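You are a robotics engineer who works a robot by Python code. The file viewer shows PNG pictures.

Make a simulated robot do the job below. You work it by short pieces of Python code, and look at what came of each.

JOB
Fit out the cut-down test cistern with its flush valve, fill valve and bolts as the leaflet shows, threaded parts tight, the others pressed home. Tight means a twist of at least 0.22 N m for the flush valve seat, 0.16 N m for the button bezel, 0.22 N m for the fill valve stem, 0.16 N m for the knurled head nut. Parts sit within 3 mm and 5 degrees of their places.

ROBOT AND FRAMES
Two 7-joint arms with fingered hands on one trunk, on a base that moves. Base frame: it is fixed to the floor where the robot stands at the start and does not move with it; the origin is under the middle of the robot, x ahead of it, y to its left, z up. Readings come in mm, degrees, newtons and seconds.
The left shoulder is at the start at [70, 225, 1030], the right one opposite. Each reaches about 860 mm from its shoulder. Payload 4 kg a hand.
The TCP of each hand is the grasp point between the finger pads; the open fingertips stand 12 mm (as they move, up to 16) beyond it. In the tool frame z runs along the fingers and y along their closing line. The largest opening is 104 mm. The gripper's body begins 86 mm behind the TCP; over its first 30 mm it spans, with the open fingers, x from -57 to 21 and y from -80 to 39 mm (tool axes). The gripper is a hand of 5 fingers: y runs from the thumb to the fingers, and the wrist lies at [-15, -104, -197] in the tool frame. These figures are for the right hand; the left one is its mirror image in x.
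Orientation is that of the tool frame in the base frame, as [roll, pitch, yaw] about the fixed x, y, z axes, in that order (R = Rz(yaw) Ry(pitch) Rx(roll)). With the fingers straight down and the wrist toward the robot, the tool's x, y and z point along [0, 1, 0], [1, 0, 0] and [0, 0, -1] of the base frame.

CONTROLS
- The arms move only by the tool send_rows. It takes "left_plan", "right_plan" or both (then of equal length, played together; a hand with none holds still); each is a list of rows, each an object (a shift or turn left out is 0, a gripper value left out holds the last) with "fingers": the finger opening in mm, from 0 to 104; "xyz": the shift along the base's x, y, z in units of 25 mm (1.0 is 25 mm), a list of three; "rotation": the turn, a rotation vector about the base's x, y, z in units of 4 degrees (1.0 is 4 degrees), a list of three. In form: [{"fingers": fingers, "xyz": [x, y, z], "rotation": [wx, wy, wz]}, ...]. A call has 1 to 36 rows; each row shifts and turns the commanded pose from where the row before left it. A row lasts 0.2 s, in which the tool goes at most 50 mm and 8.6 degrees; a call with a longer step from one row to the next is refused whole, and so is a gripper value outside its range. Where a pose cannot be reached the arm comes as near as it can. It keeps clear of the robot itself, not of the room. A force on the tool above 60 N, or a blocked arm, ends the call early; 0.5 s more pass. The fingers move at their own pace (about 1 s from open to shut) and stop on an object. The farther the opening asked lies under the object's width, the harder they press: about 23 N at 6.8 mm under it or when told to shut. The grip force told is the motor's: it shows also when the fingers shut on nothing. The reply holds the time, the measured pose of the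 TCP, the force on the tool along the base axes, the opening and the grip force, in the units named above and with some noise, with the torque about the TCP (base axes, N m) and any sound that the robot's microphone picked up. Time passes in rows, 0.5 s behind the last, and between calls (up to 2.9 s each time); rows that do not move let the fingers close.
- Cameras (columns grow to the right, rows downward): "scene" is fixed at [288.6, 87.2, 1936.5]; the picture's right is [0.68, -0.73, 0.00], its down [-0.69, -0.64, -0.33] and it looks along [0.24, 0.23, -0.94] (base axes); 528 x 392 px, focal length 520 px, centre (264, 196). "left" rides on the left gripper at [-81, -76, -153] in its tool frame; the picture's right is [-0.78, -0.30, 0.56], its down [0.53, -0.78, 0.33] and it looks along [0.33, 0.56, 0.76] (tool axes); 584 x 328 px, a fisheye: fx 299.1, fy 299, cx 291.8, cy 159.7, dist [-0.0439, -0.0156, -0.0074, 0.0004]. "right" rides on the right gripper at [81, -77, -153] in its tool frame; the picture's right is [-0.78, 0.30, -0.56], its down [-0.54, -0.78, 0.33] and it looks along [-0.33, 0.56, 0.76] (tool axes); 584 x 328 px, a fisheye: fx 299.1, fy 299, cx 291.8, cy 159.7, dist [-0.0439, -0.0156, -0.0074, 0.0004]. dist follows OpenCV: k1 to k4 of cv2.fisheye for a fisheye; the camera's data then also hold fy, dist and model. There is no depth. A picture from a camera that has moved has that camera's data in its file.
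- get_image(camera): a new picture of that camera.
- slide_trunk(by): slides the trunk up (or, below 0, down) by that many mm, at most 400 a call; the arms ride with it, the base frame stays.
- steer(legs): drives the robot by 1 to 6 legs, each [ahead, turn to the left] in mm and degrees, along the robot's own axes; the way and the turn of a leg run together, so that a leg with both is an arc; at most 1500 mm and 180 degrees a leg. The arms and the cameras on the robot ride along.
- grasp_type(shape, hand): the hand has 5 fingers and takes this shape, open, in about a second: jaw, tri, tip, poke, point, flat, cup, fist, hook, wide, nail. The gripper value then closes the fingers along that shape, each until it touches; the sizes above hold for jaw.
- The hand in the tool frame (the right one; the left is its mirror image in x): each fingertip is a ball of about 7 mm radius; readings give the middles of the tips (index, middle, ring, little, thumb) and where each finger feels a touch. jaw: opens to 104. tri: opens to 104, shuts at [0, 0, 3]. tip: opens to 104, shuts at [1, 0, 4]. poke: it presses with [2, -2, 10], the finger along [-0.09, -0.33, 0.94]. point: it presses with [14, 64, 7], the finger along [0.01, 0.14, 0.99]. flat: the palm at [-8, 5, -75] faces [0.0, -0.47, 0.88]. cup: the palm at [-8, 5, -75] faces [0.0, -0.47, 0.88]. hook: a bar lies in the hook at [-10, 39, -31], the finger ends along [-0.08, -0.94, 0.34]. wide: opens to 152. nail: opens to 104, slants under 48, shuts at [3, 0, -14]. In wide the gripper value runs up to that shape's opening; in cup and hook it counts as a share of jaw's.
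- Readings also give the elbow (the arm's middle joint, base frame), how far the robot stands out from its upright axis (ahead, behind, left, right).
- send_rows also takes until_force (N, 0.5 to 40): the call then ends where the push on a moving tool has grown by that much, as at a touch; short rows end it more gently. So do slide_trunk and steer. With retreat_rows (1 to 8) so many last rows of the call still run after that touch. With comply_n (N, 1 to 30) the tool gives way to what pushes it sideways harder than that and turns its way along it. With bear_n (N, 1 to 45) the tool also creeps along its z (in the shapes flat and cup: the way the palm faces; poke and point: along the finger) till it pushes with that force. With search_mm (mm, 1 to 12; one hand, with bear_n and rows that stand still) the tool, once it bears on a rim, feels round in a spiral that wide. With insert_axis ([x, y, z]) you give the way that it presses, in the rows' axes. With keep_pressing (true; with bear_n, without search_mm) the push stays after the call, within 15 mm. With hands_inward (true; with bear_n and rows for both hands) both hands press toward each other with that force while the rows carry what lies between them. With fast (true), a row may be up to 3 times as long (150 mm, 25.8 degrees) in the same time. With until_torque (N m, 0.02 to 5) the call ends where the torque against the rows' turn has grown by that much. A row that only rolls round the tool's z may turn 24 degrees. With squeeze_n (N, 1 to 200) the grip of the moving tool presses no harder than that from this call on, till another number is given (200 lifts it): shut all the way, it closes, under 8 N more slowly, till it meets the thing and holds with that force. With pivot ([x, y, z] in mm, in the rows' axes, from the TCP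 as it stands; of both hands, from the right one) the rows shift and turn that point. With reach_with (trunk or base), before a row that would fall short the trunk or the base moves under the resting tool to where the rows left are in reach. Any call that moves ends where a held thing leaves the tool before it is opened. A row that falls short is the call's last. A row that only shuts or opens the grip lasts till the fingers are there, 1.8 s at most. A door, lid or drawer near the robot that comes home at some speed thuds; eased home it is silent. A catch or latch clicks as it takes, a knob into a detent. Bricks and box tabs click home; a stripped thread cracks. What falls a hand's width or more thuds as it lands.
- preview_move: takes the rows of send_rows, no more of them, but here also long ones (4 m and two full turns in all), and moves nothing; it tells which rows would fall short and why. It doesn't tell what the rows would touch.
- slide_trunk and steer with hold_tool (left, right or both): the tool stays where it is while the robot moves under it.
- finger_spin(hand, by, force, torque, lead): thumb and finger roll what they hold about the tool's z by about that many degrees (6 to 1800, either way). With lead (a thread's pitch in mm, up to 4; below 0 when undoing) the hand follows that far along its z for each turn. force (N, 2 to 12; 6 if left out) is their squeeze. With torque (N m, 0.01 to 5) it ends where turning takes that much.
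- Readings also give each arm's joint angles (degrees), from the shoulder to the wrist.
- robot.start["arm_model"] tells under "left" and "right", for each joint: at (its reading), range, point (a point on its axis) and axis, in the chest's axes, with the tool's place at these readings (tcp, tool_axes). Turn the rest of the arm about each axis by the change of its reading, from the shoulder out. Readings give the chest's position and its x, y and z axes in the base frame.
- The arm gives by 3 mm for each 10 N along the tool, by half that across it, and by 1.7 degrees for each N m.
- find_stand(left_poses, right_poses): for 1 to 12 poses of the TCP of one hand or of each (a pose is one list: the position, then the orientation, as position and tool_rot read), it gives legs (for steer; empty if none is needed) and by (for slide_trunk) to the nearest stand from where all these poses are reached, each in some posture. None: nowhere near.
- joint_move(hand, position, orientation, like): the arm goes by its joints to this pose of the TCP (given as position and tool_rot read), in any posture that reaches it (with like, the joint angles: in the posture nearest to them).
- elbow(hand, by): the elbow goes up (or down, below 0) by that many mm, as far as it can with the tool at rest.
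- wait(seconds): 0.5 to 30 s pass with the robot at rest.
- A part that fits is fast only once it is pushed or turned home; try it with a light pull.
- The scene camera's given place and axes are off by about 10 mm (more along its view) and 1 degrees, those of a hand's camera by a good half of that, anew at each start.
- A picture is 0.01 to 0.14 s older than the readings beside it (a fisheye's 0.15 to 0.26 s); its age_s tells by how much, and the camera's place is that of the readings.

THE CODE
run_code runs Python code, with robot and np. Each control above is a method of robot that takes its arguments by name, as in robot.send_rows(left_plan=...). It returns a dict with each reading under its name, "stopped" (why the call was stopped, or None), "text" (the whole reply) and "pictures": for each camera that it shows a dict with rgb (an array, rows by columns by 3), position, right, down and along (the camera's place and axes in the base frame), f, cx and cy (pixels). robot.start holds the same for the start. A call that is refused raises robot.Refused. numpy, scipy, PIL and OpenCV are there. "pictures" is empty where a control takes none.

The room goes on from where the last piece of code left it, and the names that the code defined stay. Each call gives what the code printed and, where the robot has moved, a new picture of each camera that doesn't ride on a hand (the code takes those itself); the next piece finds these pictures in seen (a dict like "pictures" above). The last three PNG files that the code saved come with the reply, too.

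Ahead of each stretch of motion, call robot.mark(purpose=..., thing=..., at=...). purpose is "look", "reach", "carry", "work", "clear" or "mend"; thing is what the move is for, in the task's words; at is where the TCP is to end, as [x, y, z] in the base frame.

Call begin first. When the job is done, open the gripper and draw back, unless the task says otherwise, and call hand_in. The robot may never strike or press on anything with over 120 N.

Request:
begin()

```text
The code runs in /workdir/runs/start0.
time: 0.0
left_position: [542.3, 276.7, 995.3]
left_tool_rot: [179.9, 0.0, 89.9]
left_contact_force: [-0.2, 0.2, -0.1]
left_torque: [-0.01, 0.01, 0.03]
left_opening: 103.5
left_finger_force: 0.0
left_shape: jaw
left_fingertips: [[-5.7, 58.0, 2.7], [11.5, 59.4, 4.2], [28.0, 60.1, 0.3], [43.2, 57.5, -18.7], [0.4, -58.7, 1.3]]
left_joint angles: [67.1, 40.7, -23.7, 108.1, 52.6, -115.2, 33.0]
left_elbow: [312.5, 434.8, 949.5]
right_position: [483.8, -158.0, 958.7]
right_tool_rot: [179.9, 0.0, 90.1]
right_contact_force: [0.0, 0.2, 0.2]
right_torque: [-0.01, -0.01, 0.01]
right_opening: 103.9
right_finger_force: 0.1
right_shape: jaw
right_fingertips: [[5.9, 57.7, 3.0], [-10.6, 58.5, 3.5], [-28.0, 59.5, 0.1], [-43.5, 57.3, -18.7], [-0.4, -58.7, 1.5]]
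right_joint angles: [73.6, 37.7, -44.0, 123.7, 58.0, -115.2, 61.6]
right_elbow: [334.2, -417.1, 967.2]
trunk travel left (down, up): [-525.0, 415.0]
robot x, y, heading: [-0.3, -2.1, -0.1]
stands out: [619.0, 270.0, 514.0, 494.0]
chest position: [0.2, 0.0, 1029.8]
chest axes: [[1.0, 0.0, -0.0002], [0.0, 1.0, 0.0], [0.0002, 0.0, 1.0]]
at 0 s; pictures: scene
```

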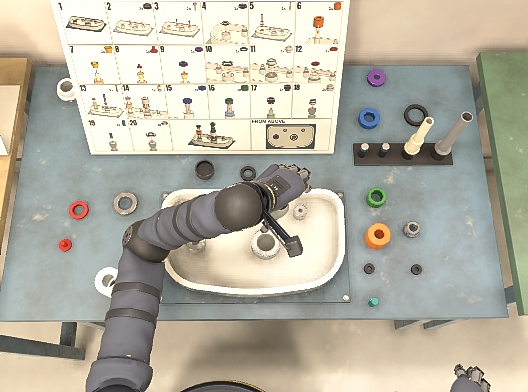

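```python
import numpy as np, cv2
from PIL import Image
print(robot.start.keys())
print(robot.start['arm_model'])
def save(rgb,name,s=2,box=None):
    im=Image.fromarray(rgb)
    if box is not None: im=im.crop(box)
    im=im.resize((int(im.width*s),int(im.height*s)),Image.LANCZOS); im.save(name)
P={}
for c in ['scene','left','right']:
    r=robot.get_image(camera=c)
    P[c]=r['pictures'][c]
    print({k:v for k,v in P[c].items() if k!='rgb'})
    save(P[c]['rgb'],c+'.png',3 if c=='scene' else 2.5)
```

```text
dict_keys(['stopped', 'text', 'time', 'left_position', 'left_tool_rot', 'left_contact_force', 'left_torque', 'left_opening', 'left_finger_force', 'left_shape', 'left_fingertips', 'left_joint angles', 'left_elbow', 'right_position', 'right_tool_rot', 'right_contact_force', 'right_torque', 'right_opening', 'right_finger_force', 'right_shape', 'right_fingertips', 'right_joint angles', 'right_elbow', 'trunk travel left (down, up)', 'robot x, y, heading', 'stands out', 'chest position', 'chest axes', 'pictures', 'arm_model'])
{'left': {'at': [67.14, 40.74, -23.75, 108.14, 52.57, -115.16, 33.02], 'range': [[-66.0, 170.0], [-23.0, 147.0], [-147.0, 147.0], [2.0, 144.0], [-164.0, 164.0], [-115.0, 115.0], [-172.0, 172.0]], 'point': [[69.8, 155.0, 0.1], [69.8, 225.0, 0.1], [138.9, 289.6, -29.0], [312.2, 434.2, -82.1], [363.9, 395.8, -4.1], [437.9, 291.9, 163.7], [470.9, 291.9, 119.8]], 'axis': [[0.0, -1.0, 0.0], [0.3883, 0.0, 0.9215], [-0.6982, -0.6527, 0.2941], [0.3942, -0.6935, -0.6031], [-0.3506, 0.4932, -0.7962], [-0.4351, -0.8386, -0.3278], [-0.6016, -0.0002, 0.7988]], 'slides': [False, False, False, False, False, False, False], 'tcp': [542.2, 276.9, -33.6], 'tool_axes': [[-0.0003, 1.0, 0.0], [1.0, 0.0003, -0.0003], [-0.0003, 0.0, -1.0]]}, 'right': {'at': [73.56, 37.74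, -43.99, 123.74, 57.99, -115.17, 61.65], 'range': [[-66.0, 170.0], [-23.0, 147.0], [-147.0, 147.0], [2.0, 144.0], [-164.0, 164.0], [-115.0, 115.0], [-172.0, 172.0]], 'point': [[69.8, -155.0, 0.1], [69.8, -225.0, 0.1], [144.9, -285.6, -22.1], [332.4, -416.0, -62.4], [360.4, -341.1, -0.4], [378.7, -173.1, 125.6], [411.8, -173.1, 81.7]], 'axis': [[0.0, -1.0, 0.0], [-0.2829, 0.0, -0.9592], [0.7585, -0.612, -0.2237], [-0.2259, -0.569, 0.7907], [0.087, 0.7967, 0.5981], [0.703, -0.4745, 0.5298], [0.6019, 0.0001, -0.7986]], 'slides': [False, False, False, False, False, False, False], 'tcp': [483.2, -158.1, -71.6], 'tool_axes': [[-0.0004, 1.0, -0.0002], [1.0, 0.0004, 0.0001], [0.0001, -0.0002, -1.0]]}}
{'position': array([ 288.6,   87.2, 1936.5]), 'right': array([ 0.6823, -0.7311,  0.    ]), 'down': array([-0.6893, -0.6433, -0.3332]), 'along': array([ 0.2436,  0.2273, -0.9429]), 'f': 520.5, 'cx': 264.0, 'cy': 196.0, 'age_s': 0.075}
{'position': array([ 465.7,  195.3, 1150.1]), 'right': array([-0.2965, -0.7754, -0.5575]), 'down': array([-0.7779,  0.5348, -0.3301]), 'along': array([ 0.5541,  0.3359, -0.7617]), 'f': 299.1, 'cx': 291.8, 'cy': 159.7, 'fy': 299.0, 'dist': array([-0.0439, -0.0156, -0.0074,  0.0004]), 'model': 'fisheye', 'age_s': 0.227}
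{'position': array([ 406.7,  -76.8, 1110. ]), 'right': array([ 0.2977, -0.7747,  0.5578]), 'down': array([-0.7763, -0.5365, -0.3309]), 'along': array([ 0.5556, -0.3346, -0.7612]), 'f': 299.1, 'cx': 291.8, 'cy': 159.7, 'fy': 299.0, 'dist': array([-0.0439, -0.0156, -0.0074,  0.0004]), 'model': 'fisheye', 'age_s': 0.249}
at 0 s; pictures: scene.png, left.png, right.png
```

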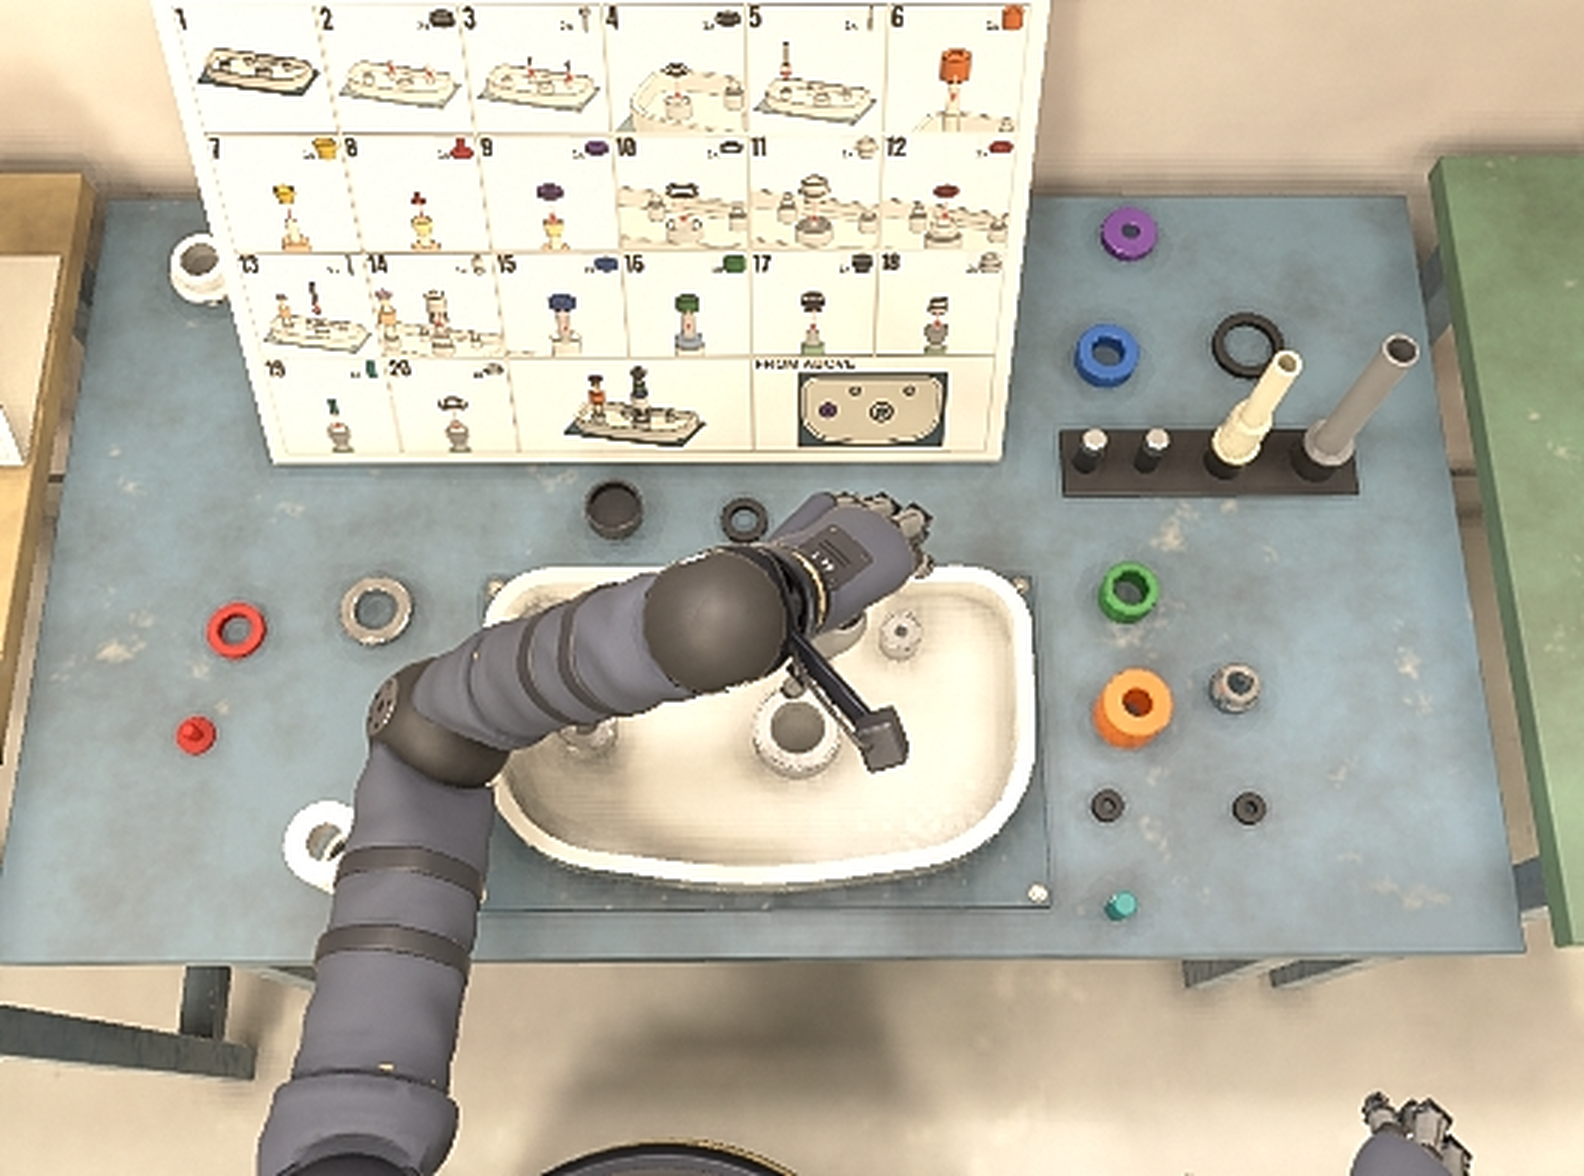

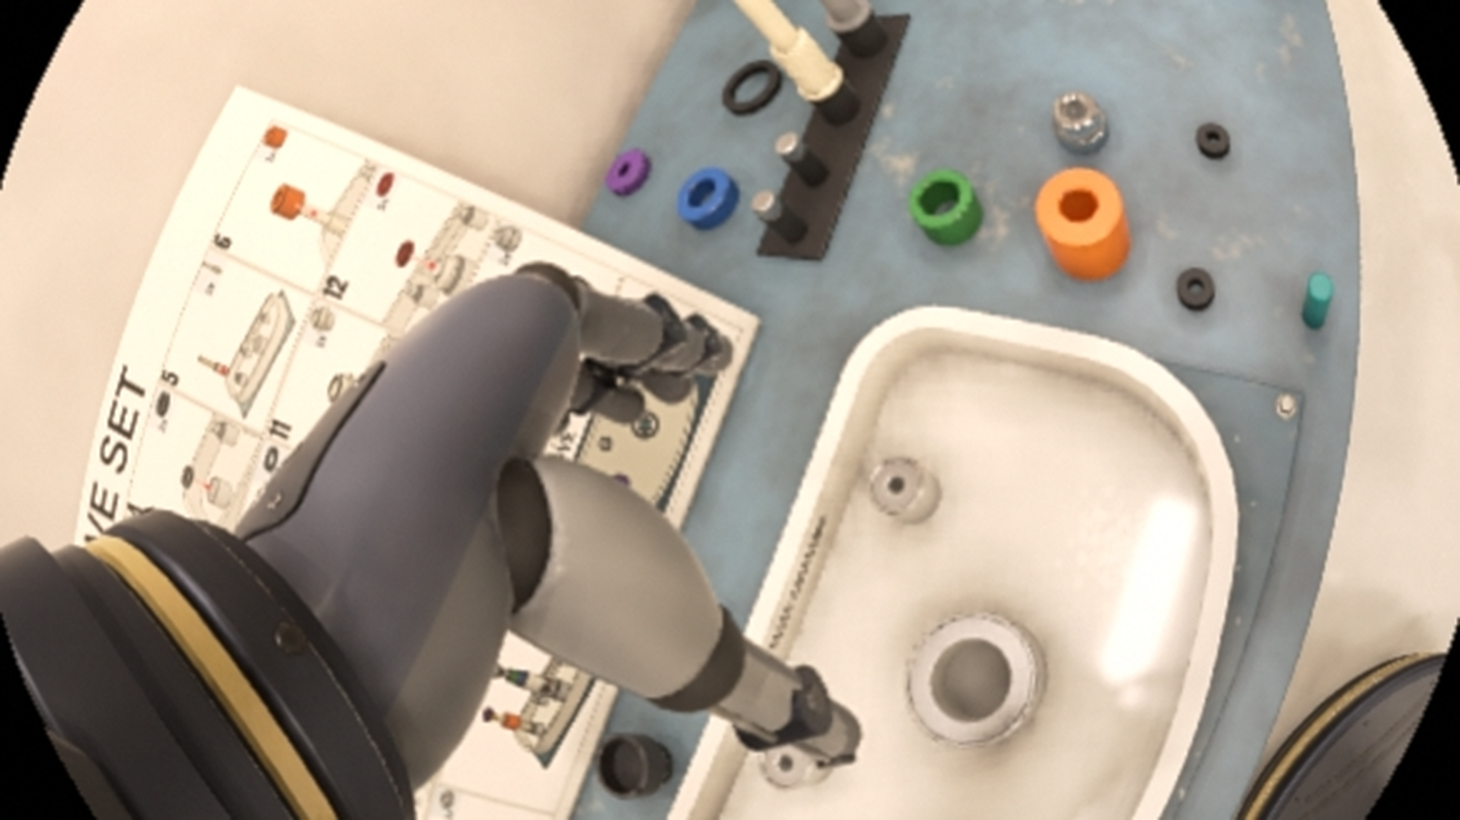

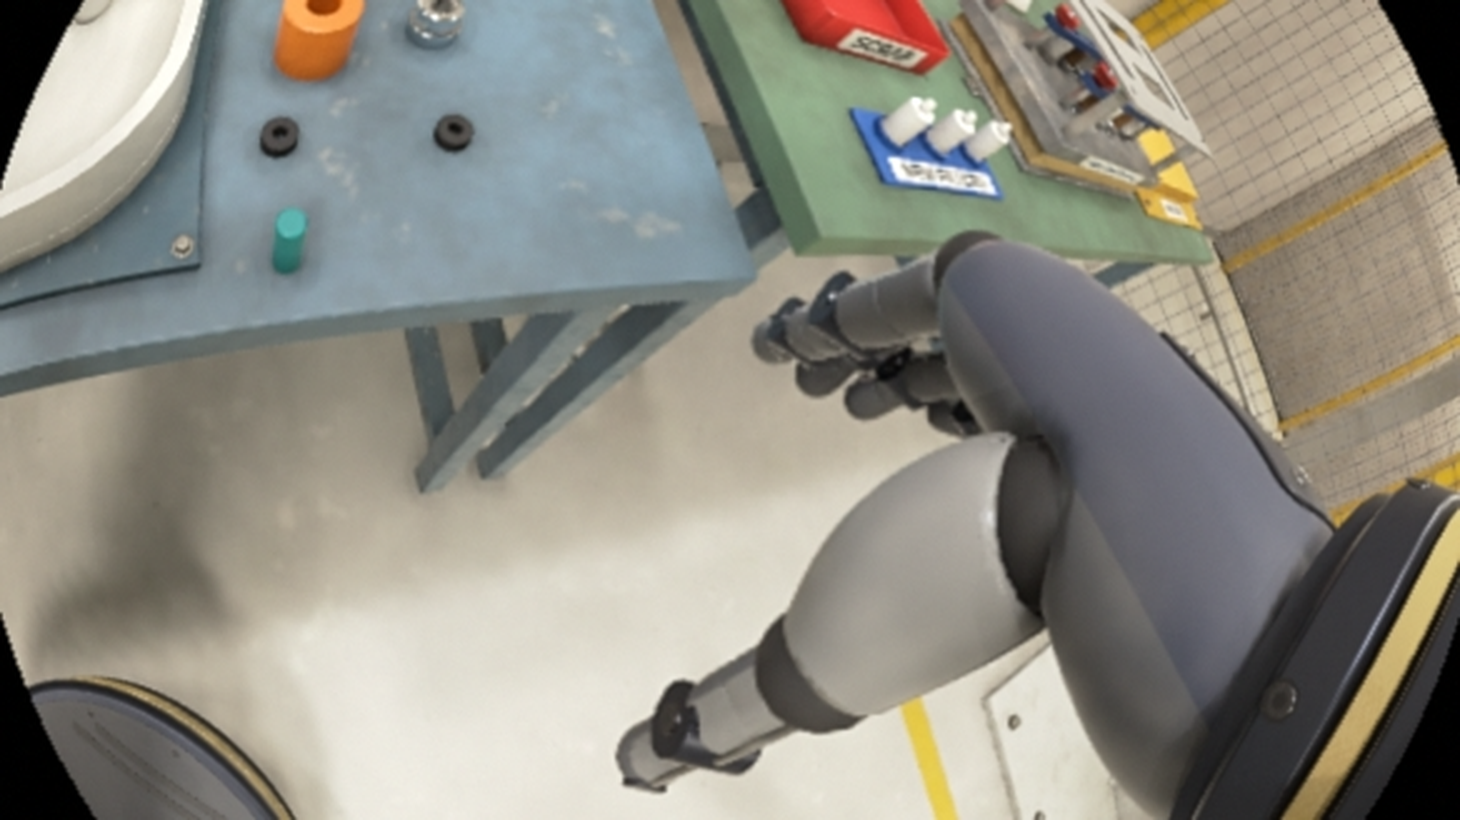

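```python
def avg(c,n=8):
    acc=0
    for i in range(n):
        p=robot.get_image(camera=c)['pictures'][c]
        acc=acc+p['rgb'].astype(float)
    p=dict(p); p['rgb']=np.clip(acc/n,0,255).astype(np.uint8)
    return p
S0=avg('scene',12)
L0=avg('left',6)
R0=avg('right',6)
save(S0['rgb'],'a.png',9,(50,0,205,160))
save(S0['rgb'],'b.png',9,(195,0,355,160))
```

```text
at 0 s; pictures: a.png, b.png
```

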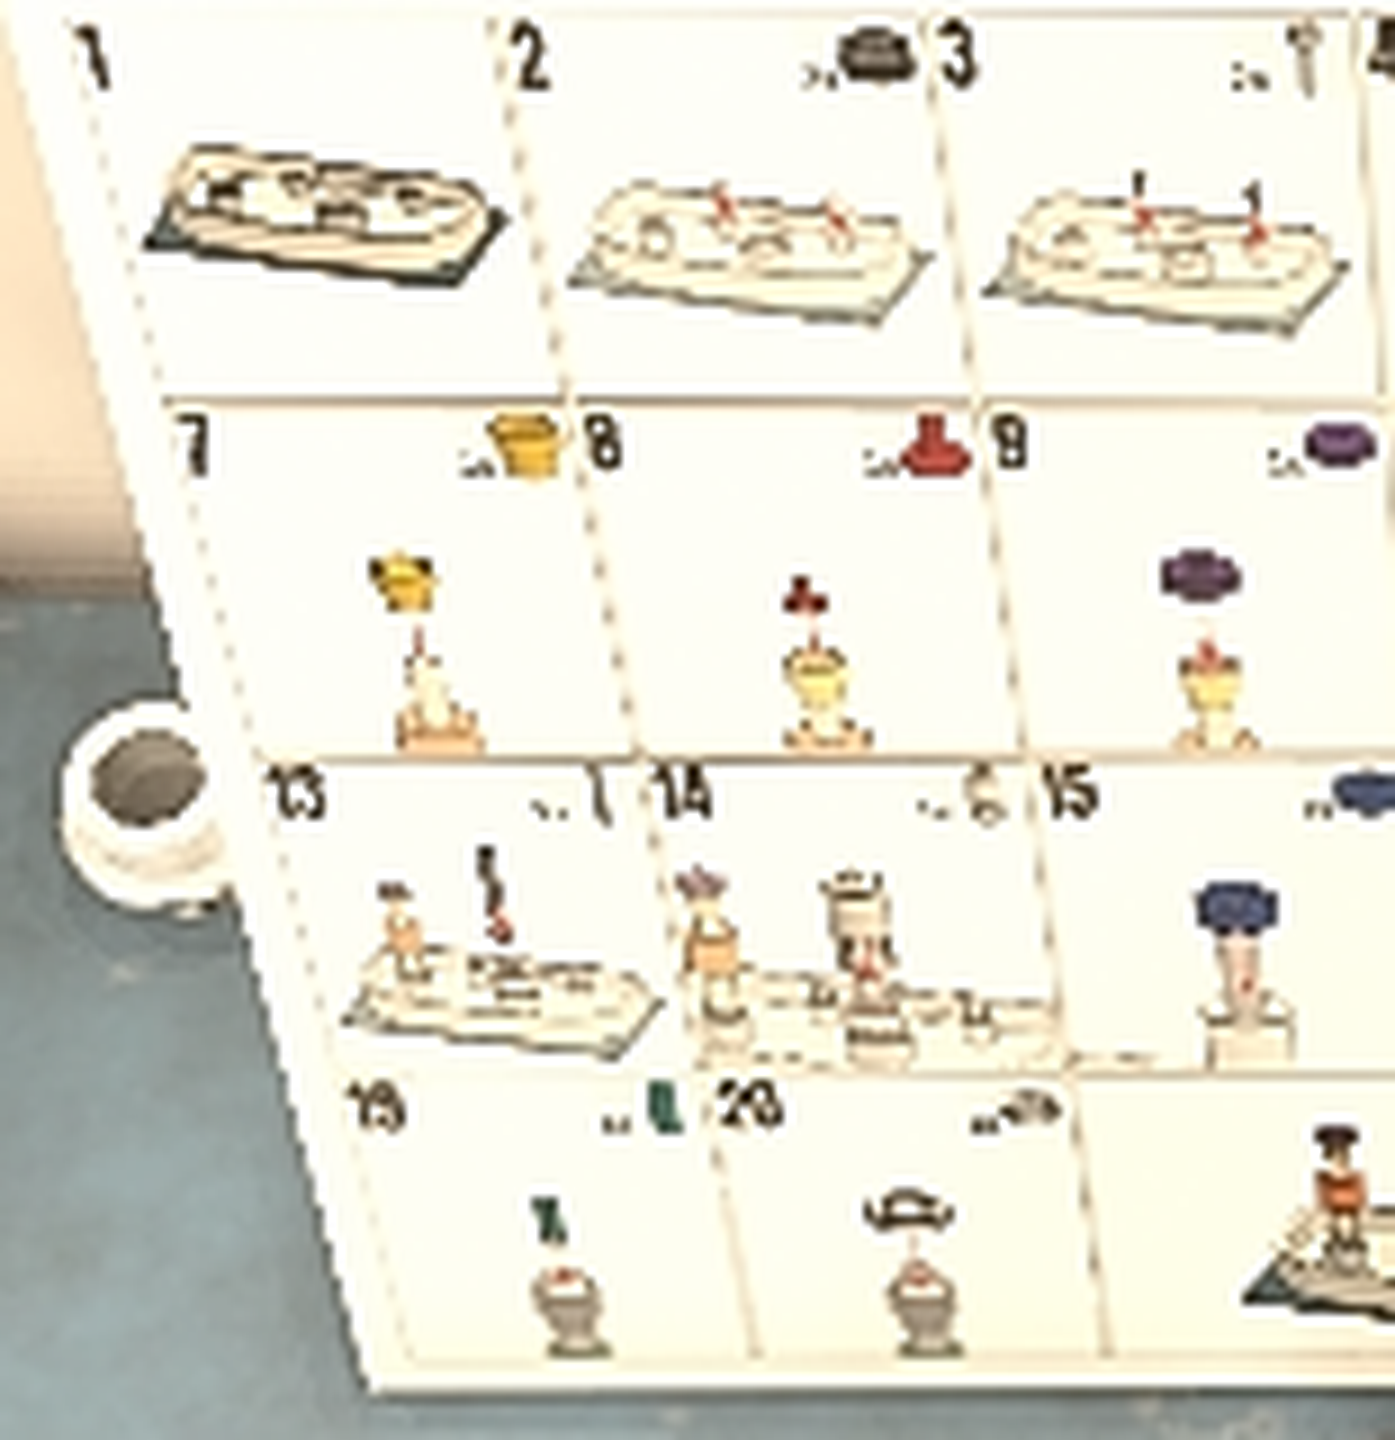

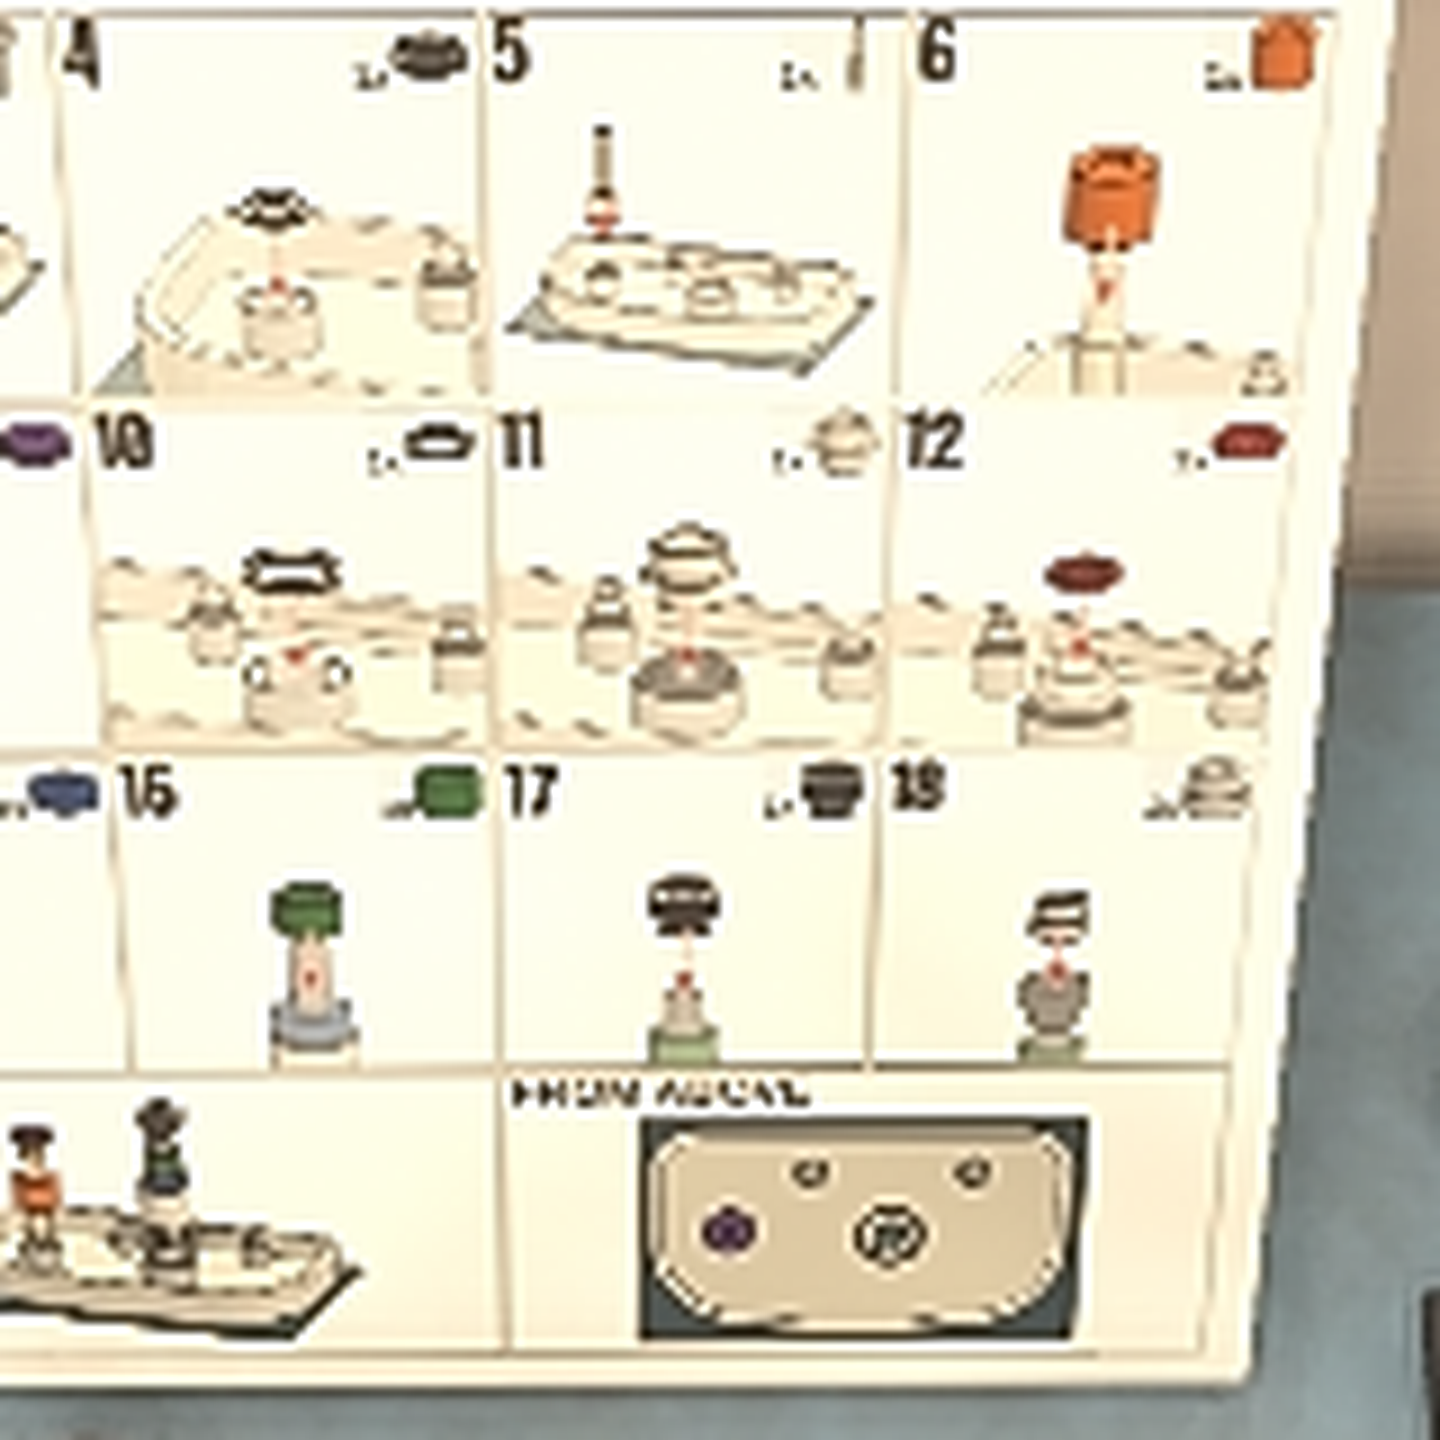

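```python
from scipy.spatial.transform import Rotation as Rot
from scipy.optimize import least_squares
def camR(p): return np.stack([p['right'],p['down'],p['along']],1)
def ray(p,u,v):
    x=(u-p['cx'])/p['f']; y=(v-p['cy'])/p.get('fy',p['f'])
    if p.get('model')=='fisheye':
        td=np.hypot(x,y); k=p['dist']; t=td
        for i in range(20):
            f=t*(1+k[0]*t**2+k[1]*t**4+k[2]*t**6+k[3]*t**8)-td
            df=1+3*k[0]*t**2+5*k[1]*t**4+7*k[2]*t**6+9*k[3]*t**8
            t-=f/df
        d=np.array([np.sin(t)*x/max(td,1e-9),np.sin(t)*y/max(td,1e-9),np.cos(t)])
    else:
        d=np.array([x,y,1.]); d/=np.linalg.norm(d)
    d=camR(p)@d
    return np.array(p['position'],float),d/np.linalg.norm(d)
def proj(p,X):
    X=np.asarray(X,float); c=(X-p['position'])@camR(p)
    if p.get('model')=='fisheye':
        r=np.hypot(c[...,0],c[...,1]); t=np.arctan2(r,c[...,2]); k=p['dist']
        td=t*(1+k[0]*t**2+k[1]*t**4+k[2]*t**6+k[3]*t**8); s=td/np.maximum(r,1e-9)
        return np.stack([p['cx']+p['f']*c[...,0]*s,p['cy']+p['fy']*c[...,1]*s],-1)
    return np.stack([p['cx']+p['f']*c[...,0]/c[...,2],p['cy']+p['f']*c[...,1]/c[...,2]],-1)
def onz(p,u,v,z):
    o,d=ray(p,u,v); return o+d*(z-o[2])/d[2]
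def tri(obs):
    A=np.zeros((3,3)); b=np.zeros(3); rs=[]
    for p,u,v in obs:
        o,d=ray(p,u,v); M=np.eye(3)-np.outer(d,d); A+=M; b+=M@o; rs.append((o,M))
    X=np.linalg.solve(A,b)
    return X,[round(float(np.linalg.norm(M@(X-o))),1) for o,M in rs]
np.set_printoptions(precision=1,suppress=True,linewidth=160)
pts={'wash1':[(S0,1107/3,803/3),(L0,1196/2.5,287/2.5),(R0,280/2.5,133/2.5)],
'wash2':[(S0,1249/3,806/3),(L0,1212/2.5,138/2.5),(R0,454/2.5,129/2.5)],
'teal':[(S0,1123/3,903/3),(L0,1319/2.5,285/2.5),(R0,291/2.5,220/2.5)],
'screw':[(S0,1038/3,892/3),(L0,1286/2.5,404/2.5),(R0,182/2.5,244/2.5)],
'orange':[(S0,1138/3,702/3),(L0,1078/2.5,204/2.5)],
'green':[(S0,1131/3,586/3),(L0,942/2.5,196/2.5)],
'blue':[(S0,1108/3,349/3),(L0,706/2.5,193/2.5)],
'purple':[(S0,1131/3,231/3),(L0,626/2.5,169/2.5)],
'bossR':[(S0,901/3,631/3),(L0,897/2.5,484/2.5)],
'bossC':[(S0,797/3,728/3),(L0,972/2.5,680/2.5)],
'bolt1':[(S0,1094/3,439/3),(L0,765/2.5,203/2.5)],
'bolt2':[(S0,1157/3,439/3),(L0,789/2.5,144/2.5)],
'leafBR':[(S0,1001/3,459/3),(L0,759/2.5,320/2.5)],
'tabcorner':[(S0,1524/3,950/3),(R0,754/2.5,270/2.5)],
'platecorner':[(S0,1051/3,906/3),(L0,1304/2.5,391/2.5),(R0,199/2.5,264/2.5)],
}
for k,o in pts.items(): print(k,*tri(o))
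```

```text
wash1 [624.4  79.5 776.4] [2.5, 2.0, 1.3]
wash2 [696.9   0.5 774.1] [3.2, 2.5, 2.2]
teal [570.6  26.4 802.7] [4.3, 2.6, 2.1]
screw [538.8  75.8 778. ] [3.8, 2.5, 1.7]
orange [695.3 110.  797.8] [1.6, 1.6]
green [769.2 172.  782.8] [0.1, 0.1]
blue [926.9 319.1 768.2] [1.0, 1.0]
purple [1028.9  378.2  768.3] [0.4, 0.4]
bossR [609.6 274.7 813.2] [0.5, 0.5]
bossC [504.2 283.3 801.3] [1.2, 1.2]
bolt1 [837.8 271.1 802.7] [0.6, 0.6]
bolt2 [871.9 234.5 803.2] [0.8, 0.8]
leafBR [791.8 323.2 760. ] [1.4, 1.4]
tabcorner [ 748.  -210.1  776.7] [3.5, 3.5]
platecorner [538.3  61.7 774. ] [3.3, 2.4, 1.9]
at 0 s; pictures: none, as the robot has not moved
```

```python
ZT=762
a=onz(S0,0,963/3,ZT); b=onz(S0,1524/3,950/3,ZT); c=onz(S0,1407/3,197/3,ZT); d=onz(S0,107/3,200/3,ZT)
print(a,b,c,d)
e=(b-a)/np.linalg.norm(b-a); print(np.degrees(np.arctan2(e[1],e[0]))+90)
e2=(c-d)/np.linalg.norm(c-d); print(np.degrees(np.arctan2(e2[1],e2[0]))+90)
TH=np.radians(43.4)
Fw=np.array([np.cos(TH),np.sin(TH),0]); Lf=np.array([-np.sin(TH),np.cos(TH),0])
def T(X): X=np.asarray(X); return np.array([X@Fw,X@Lf,X[2]])
def B(t): return t[0]*Fw+t[1]*Lf+np.array([0,0,t[2]])
for n,x in zip('abcd',(a,b,c,d)): print(n,T(x))
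for k,o in pts.items(): print(k,T(tri(o)[0]))
for k,(u,v,z) in dict(red=(237,628,770),redpin=(196,735,770),bezel=(375,607,770),white1=(200,260,800),white2=(325,840,790),cap=(614,505,790),wash3=(744,519,768),gasket=(1247,343,768),chrome=(1238,683,790),bossL=(588,735,800),stem=(1230,462,770),tube=(1320,462,770),leafBL=(272,462,762)).items():
    print(k,T(onz(S0,u/3,v/3,z)))
save(L0['rgb'],'a.png',5,(230,0,560,150))
save(L0['rgb'],'b.png',5,(10,20,320,328))
```

```text
[-19.1 596.6 762. ] [ 753.3 -217.4  762. ] [1224.6  224.5  762. ] [ 446.4 1053.8  762. ]
43.50101317207002
43.17634045935408
a [396.  446.6 762. ]
b [ 398.  -675.5  762. ]
c [1044.  -678.3  762. ]
d [1048.4  459.   762. ]
wash1 [ 508.2 -371.3  776.4]
wash2 [ 506.7 -478.5  774.1]
teal [ 432.7 -372.8  802.7]
screw [ 443.5 -315.1  778. ]
orange [ 580.7 -397.8  797.8]
green [ 677.1 -403.5  782.8]
blue [ 892.7 -405.   768.2]
purple [1007.5 -432.1  768.3]
bossR [ 631.7 -219.2  813.2]
bossC [ 561.  -140.6  801.3]
bolt1 [ 794.9 -378.7  802.7]
bolt2 [ 794.6 -428.7  803.2]
leafBR [ 797.4 -309.2  760. ]
tabcorner [ 399.1 -666.6  776.7]
platecorner [ 433.5 -325.   774. ]
red [651.3 298.3 770. ]
redpin [565.2 320.1 770. ]
bezel [668.1 191.4 770. ]
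white1 [964.5 354.1 800. ]
white2 [480.1 207.7 790. ]
cap [745.5   3.2 790. ]
wash3 [741.7 -99.4 768. ]
gasket [ 898.3 -521.4  768. ]
chrome [ 595.7 -477.1  790. ]
bossL [555.7  15.5 800. ]
stem [ 788.4 -495.6  770. ]
tube [ 787.9 -569.   770. ]
leafBL [797.1 288.6 762. ]
at 0 s; pictures: a.png, b.png
```

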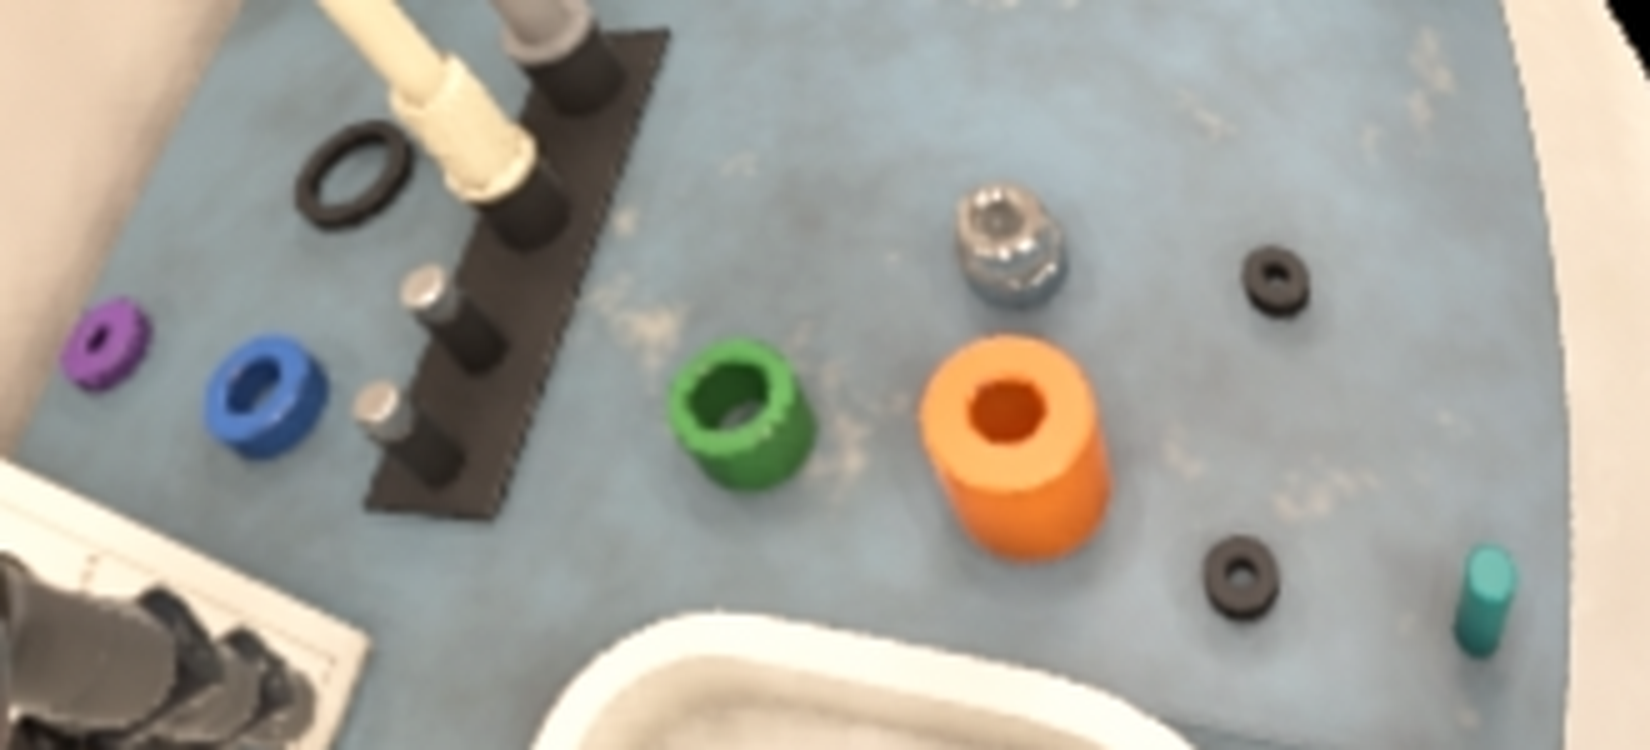

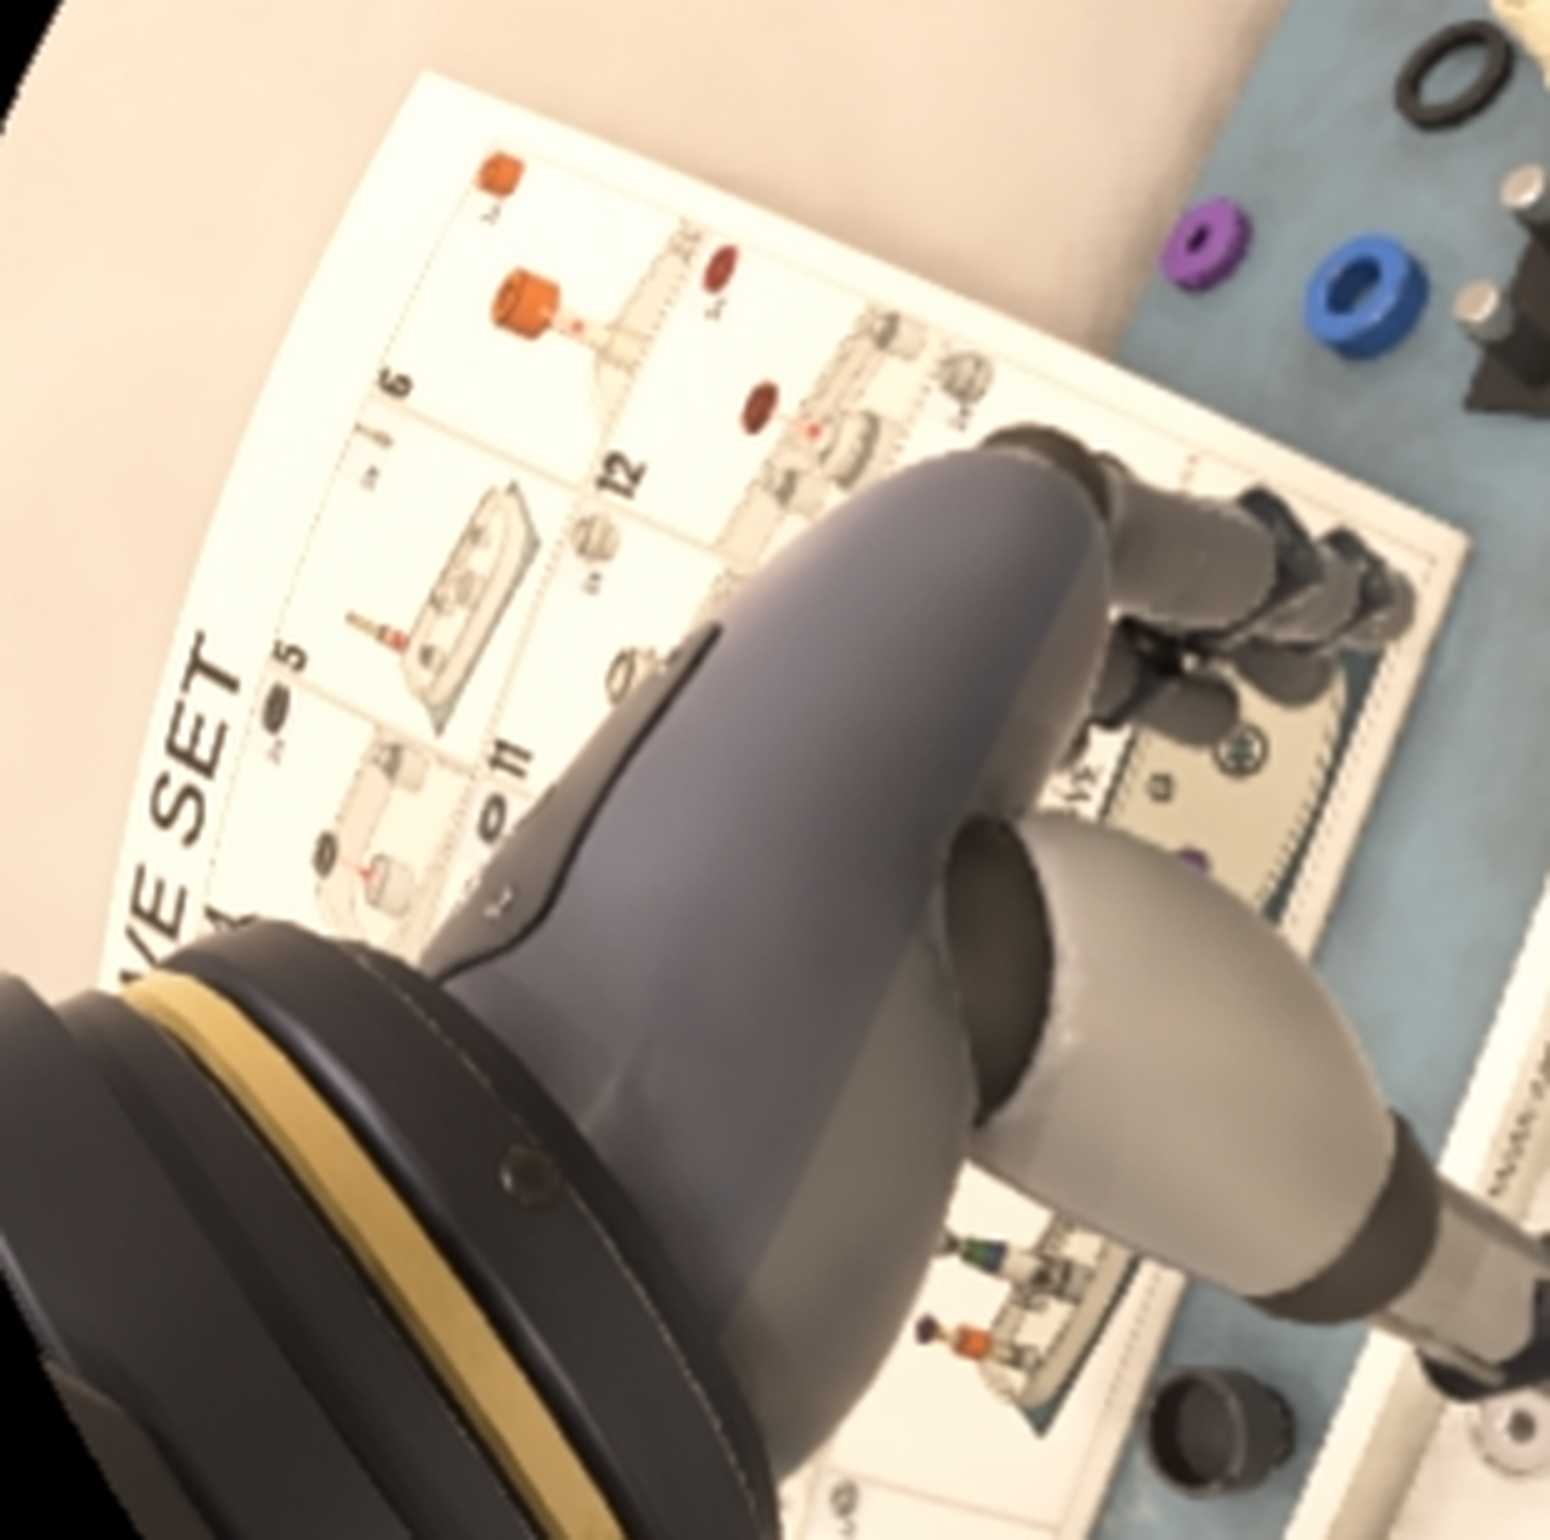

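```python
AM=robot.start['arm_model']
def fk(hand,q,full=False):
    m=AM[hand]; R=np.eye(3); t=np.zeros(3); pts=[];axs=[]
    for i in range(7):
        a=np.array(m['axis'][i]); a=a/np.linalg.norm(a); p=np.array(m['point'][i])
        pts.append(R@p+t); axs.append(R@a)
        Ri=Rot.from_rotvec(a*np.radians(q[i]-m['at'][i])).as_matrix()
        t=t+R@(p-Ri@p); R=R@Ri
    P_=R@np.array(m['tcp'])+t; Rt=R@np.array(m['tool_axes']).T
    return (P_,Rt,np.array(pts),np.array(axs)) if full else (P_,Rt)
def ik(hand,p,Rt,q0=None,w=0.002):
    m=AM[hand]; rg=np.array(m['range']); q0=np.array(m['at'] if q0 is None else q0,float)
    q0=np.clip(q0,rg[:,0]+.5,rg[:,1]-.5); mid=rg.mean(1); half=(rg[:,1]-rg[:,0])/2
    def f(q):
        P_,R_=fk(hand,q)
        return np.r_[P_-p,200*Rot.from_matrix(R_@Rt.T).as_rotvec(),1.5*((q-mid)/half)**3]
    s=least_squares(f,q0,bounds=(rg[:,0],rg[:,1]),max_nfev=60)
    return s.x,np.linalg.norm(s.fun[:6])
def Rdown(yaw): # yaw = direction of tool y (thumb->fingers), degrees in the frame used
    return Rot.from_euler('xyz',[180,0,90+yaw],degrees=True).as_matrix()
def pose(t,yaw): return list(B(t))+[180,0,90+43.4+yaw]
print(T(onz(S0,1402/3,350/3,930)),T(onz(S0,1402/3,350/3,950)),T(onz(S0,1287/3,362/3,920)))
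rp=[pose(t,y) for t,y in [((1007,-432,770),0),((898,-521,768),-10),((788,-569,900),-15),((508,-371,772),0),((433,-373,790),0),((556,15,850),40),((556,15,990),40),((561,-141,1050),25),((632,-62,815),30)]]
lp=[pose(t,y) for t,y in [((964,354,790),15),((480,208,790),0),((561,-141,820),-40),((561,-141,1050),-40),((742,-99,768),-25),((556,15,815),-20)]]
print(robot.find_stand(left_poses=lp,right_poses=rp)['text'])
print(robot.find_stand(left_poses=lp[1:],right_poses=rp[2:])['text'])
```

```text
[ 804.7 -579.3  930. ] [ 794.1 -570.4  950. ] [ 800.8 -498.7  920. ]
legs: None
by: None
legs: [[150.0, 0.0], [0.0, 30.0]]
by: 100.0
at 0 s; pictures: scene
```

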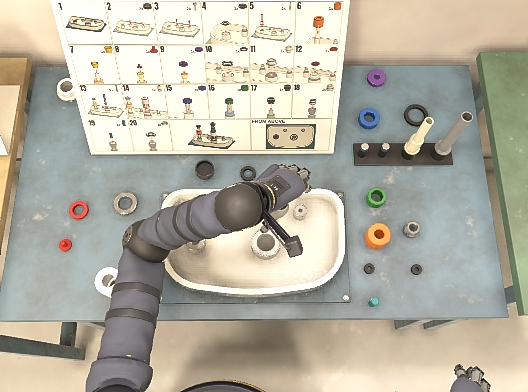

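```python
o,d=ray(L0,238/2.5,86/2.5); ot,dt=T(o),T(d); print('leaf top right',ot+dt*(-309-ot[1])/dt[1])
o,d=ray(S0,1049/3,0); ot,dt=T(o),T(d); print('leaf edge',ot+dt*(-309-ot[1])/dt[1])
def test(stand,hand,t,yaw,tilt=0,q0=None):
    x0,y0,hd,zc=stand
    Rz=Rot.from_euler('z',hd,degrees=True).as_matrix()
    p=Rz.T@(np.array(t,float)-[x0,y0,zc]); Rt=Rz.T@Rdown(yaw)@Rot.from_euler('x',tilt,degrees=True).as_matrix()
    return ik(hand,p,Rt,q0)
RT=[('purple',(1007,-432,770),0),('gasket',(898,-521,768),-10),('blue',(893,-405,768),0),('tube',(788,-569,920),-15),('tubeup',(788,-569,1000),-15),('wash1',(508,-371,772),0),('teal',(433,-373,790),0),('bossL',(556,15,850),40),('bossLtop',(556,15,990),40),('Ctop',(561,-141,1050),25),('b2',(632,-62,815),30),('b1',(632,-219,815),15)]
LT=[('white1',(964,354,790),0),('white2',(480,208,790),0),('C',(561,-141,820),-40),('Ctop',(561,-141,1050),-40),('wash3',(742,-99,768),-25),('bossL',(556,15,815),-20)]
for st in [(120,-113,0,1200),(170,-113,0,1200),(170,-113,0,1100),(230,-113,0,1100)]:
    print(st)
    for h,LL in (('right',RT),('left',LT)):
        for n,t,y in LL:
            q,e=test(st,h,t,y); print('  ',h,n,np.round(q).astype(int),round(e,1))
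```

```text
leaf top right [1015.7 -309.  1118.6]
leaf edge [ 976.7 -309.  1095.3]
(120, -113, 0, 1200)
   right purple [ 66   9 -21   7  27 -23  -7] 96.8
   right gasket [ 65  17 -34   7  44 -31  -5] 24.4
   right blue [ 65   9 -37   7  45 -34  -8] 5.7
   right tube [ 58  53 -51  70  51 -62  29] 0.0
   right tubeup [ 62  52 -42  73  50 -74  25] 0.0
   right wash1 [  9  65 -51 128   9 -61  70] 0.0
   right teal [  1  74 -56 140  -2 -62  82] 0.0
   right bossL [ 59  10 -86 103  30 -72  54] 0.0
   right bossLtop [ 89   9 -91 109  55 -71  66] 0.0
   right Ctop [101  35 -92 128  65 -75  73] 0.0
   right b2 [ 53  18 -78  96  28 -67  49] 0.0
   right b1 [ 46  39 -70 110  26 -68  55] 0.0
   left white1 [ 66  20 -22   7  45 -27 -27] 86.3
   left white2 [  6  82 -53 131   8 -48  80] 0.0
   left C [ 45  26 -75 112  27 -69  41] 0.0
   left Ctop [ 97  28 -88 121  67 -70  58] 0.0
   left wash3 [ 51  16 -70  72  34 -52  33] 0.0
   left bossL [ 33  47 -63 124  22 -69  51] 0.0
(170, -113, 0, 1200)
   right purple [ 65  10 -29   7  37 -27  -9] 57.0
   right gasket [ 56  28 -46  32  48 -41   9] 0.0
   right blue [ 53  27 -54  47  44 -44  19] 0.0
   right tube [ 50  61 -47  84  51 -63  34] 0.0
   right tubeup [ 56  61 -41  86  54 -74  31] 0.0
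   right wash1 [  3  69 -53 134   0 -61  78] 0.0
   right teal [ -6  78 -59 144 -15 -64  90] 0.6
   right bossL [ 58   9 -90 110  26 -77  61] 0.0
   right bossLtop [ 93   8 -94 117  54 -74  76] 0.0
   right Ctop [106  34 -94 136  66 -77  83] 0.0
   right b2 [ 50  20 -80 106  23 -72  55] 0.0
   right b1 [ 42  43 -71 119  21 -72  60] 0.0
   left white1 [ 66  22 -29   7  55 -31 -30] 49.6
   left white2 [  2  88 -59 136  -5 -48  92] 0.0
   left C [ 43  27 -79 120  22 -73  47] 0.0
   left Ctop [101  27 -90 130  66 -72  69] 0.0
   left wash3 [ 47  21 -70  85  28 -58  39] 0.0
   left bossL [ 27  50 -65 132  15 -71  55] 0.0
(170, -113, 0, 1100)
   right purple [ 74  10 -18   7  26 -39 -10] 33.2
   right gasket [ 61  38 -52  50  50 -54  19] 0.0
   right blue [ 60  34 -55  61  47 -57  24] 0.0
   right tube [ 60  62 -44  86  56 -76  31] 0.0
   right tubeup [ 71  59 -43  84  57 -86  27] 0.0
   right wash1 [-15  62 -13 144  25 -73  53] 18.6
   right teal [  3 102 -51 144  13 -32  89] 69.7
   right bossL [ 84   8 -95 116  47 -76  74] 0.0
   right bossLtop [109   8 -90 115  73 -71  73] 0.0
   right Ctop [119  35 -87 130  86 -78  75] 0.0
   right b2 [ 74  21 -90 114  40 -75  67] 0.0
   right b1 [ 64  46 -80 128  37 -78  67] 0.0
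   left white1 [ 75  23 -18   7  39 -43 -28] 29.2
   left white2 [ 47 102 -85 144  26 -41  72] 22.0
   left C [ 66  27 -84 128  38 -79  59] 0.0
   left Ctop [114  27 -84 123  85 -73  62] 0.0
   left wash3 [ 62  25 -77  95  39 -65  46] 0.0
   left bossL [ 44  52 -64 142  32 -84  59] 0.0
(230, -113, 0, 1100)
   right purple [ 68  22 -52  32  52 -50   4] 0.0
   right gasket [ 52  49 -50  72  47 -58  29] 0.0
   right blue [ 54  44 -57  81  45 -60  34] 0.0
   right tube [ 48  71 -35 100  58 -76  36] 0.0
   right tubeup [ 64  70 -40  98  63 -86  33] 0.0
   right wash1 [-23  94 -25 144  12 -44  87] 54.4
   right teal [-45 112 -50 144 -69 -59 151] 85.0
   right bossL [ 88   3 -99 124  46 -80  87] 0.0
   right bossLtop [115   5 -90 123  75 -72  85] 0.0
   right Ctop [124  33 -84 138  90 -79  85] 0.0
   right b2 [ 77  20 -96 124  38 -80  78] 0.0
   right b1 [ 67  48 -87 139  33 -83  77] 0.0
   left white1 [ 64  33 -32  32  52 -56 -16] 0.0
   left white2 [-11 120 -57 144 -40 -30 141] 46.1
   left C [ 75  24 -97 137  35 -81  76] 0.0
   left Ctop [119  26 -82 132  88 -74  73] 0.0
   left wash3 [ 61  29 -80 108  35 -70  56] 0.0
   left bossL [ 51  52 -72 144  37 -86  64] 36.5
at 0 s; pictures: none, as the robot has not moved
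```

```python
robot.mark(purpose='reach',thing='bolt washer',at=[650,230,1130])
r=robot.slide_trunk(by=170)
r=robot.steer(legs=[[145,0],[45,43.4]])
print(r['text'])
S1=avg('scene',6); L1=avg('left',6); R1=avg('right',6)
save(S1['rgb'],'scene.png',3); save(L1['rgb'],'left.png',2.5); save(R1['rgb'],'right.png',2.5)
```

```text
time: 6.4
left_position: [386.2, 590.9, 1166.7]
left_tool_rot: [180.0, 0.1, 133.5]
left_contact_force: [-0.9, -0.6, 0.5]
left_torque: [0.0, 0.01, 0.02]
left_opening: 103.5
left_finger_force: 0.1
left_shape: jaw
left_fingertips: [[-5.7, 58.0, 2.7], [11.5, 59.4, 4.2], [28.0, 60.1, 0.3], [43.2, 57.5, -18.7], [0.4, -58.7, 1.3]]
left_joint angles: [67.2, 40.7, -23.8, 108.2, 52.6, -115.3, 33.1]
left_elbow: [113.0, 546.3, 1120.4]
right_position: [644.0, 236.8, 1128.3]
right_tool_rot: [-179.9, 0.0, 133.6]
right_contact_force: [-0.2, 0.7, 0.0]
right_torque: [-0.01, -0.01, 0.0]
right_opening: 103.9
right_finger_force: 0.1
right_shape: jaw
right_fingertips: [[5.9, 57.7, 3.0], [-10.6, 58.5, 3.5], [-28.0, 59.5, 0.1], [-43.5, 57.3, -18.7], [-0.4, -58.7, 1.5]]
right_joint angles: [73.6, 37.7, -44.0, 123.7, 58.0, -115.2, 61.7]
right_elbow: [711.7, -56.1, 1135.0]
trunk travel left (down, up): [-695.0, 245.0]
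robot x, y, heading: [185.6, 15.5, 43.7]
stands out: [618.0, 270.0, 515.0, 493.0]
chest position: [184.8, 15.5, 1199.2]
chest axes: [[0.724, 0.6898, -0.0001], [-0.6898, 0.724, -0.0006], [-0.0004, 0.0005, 1.0]]
at 6 s; pictures: scene, scene.png, left.png, right.png
```

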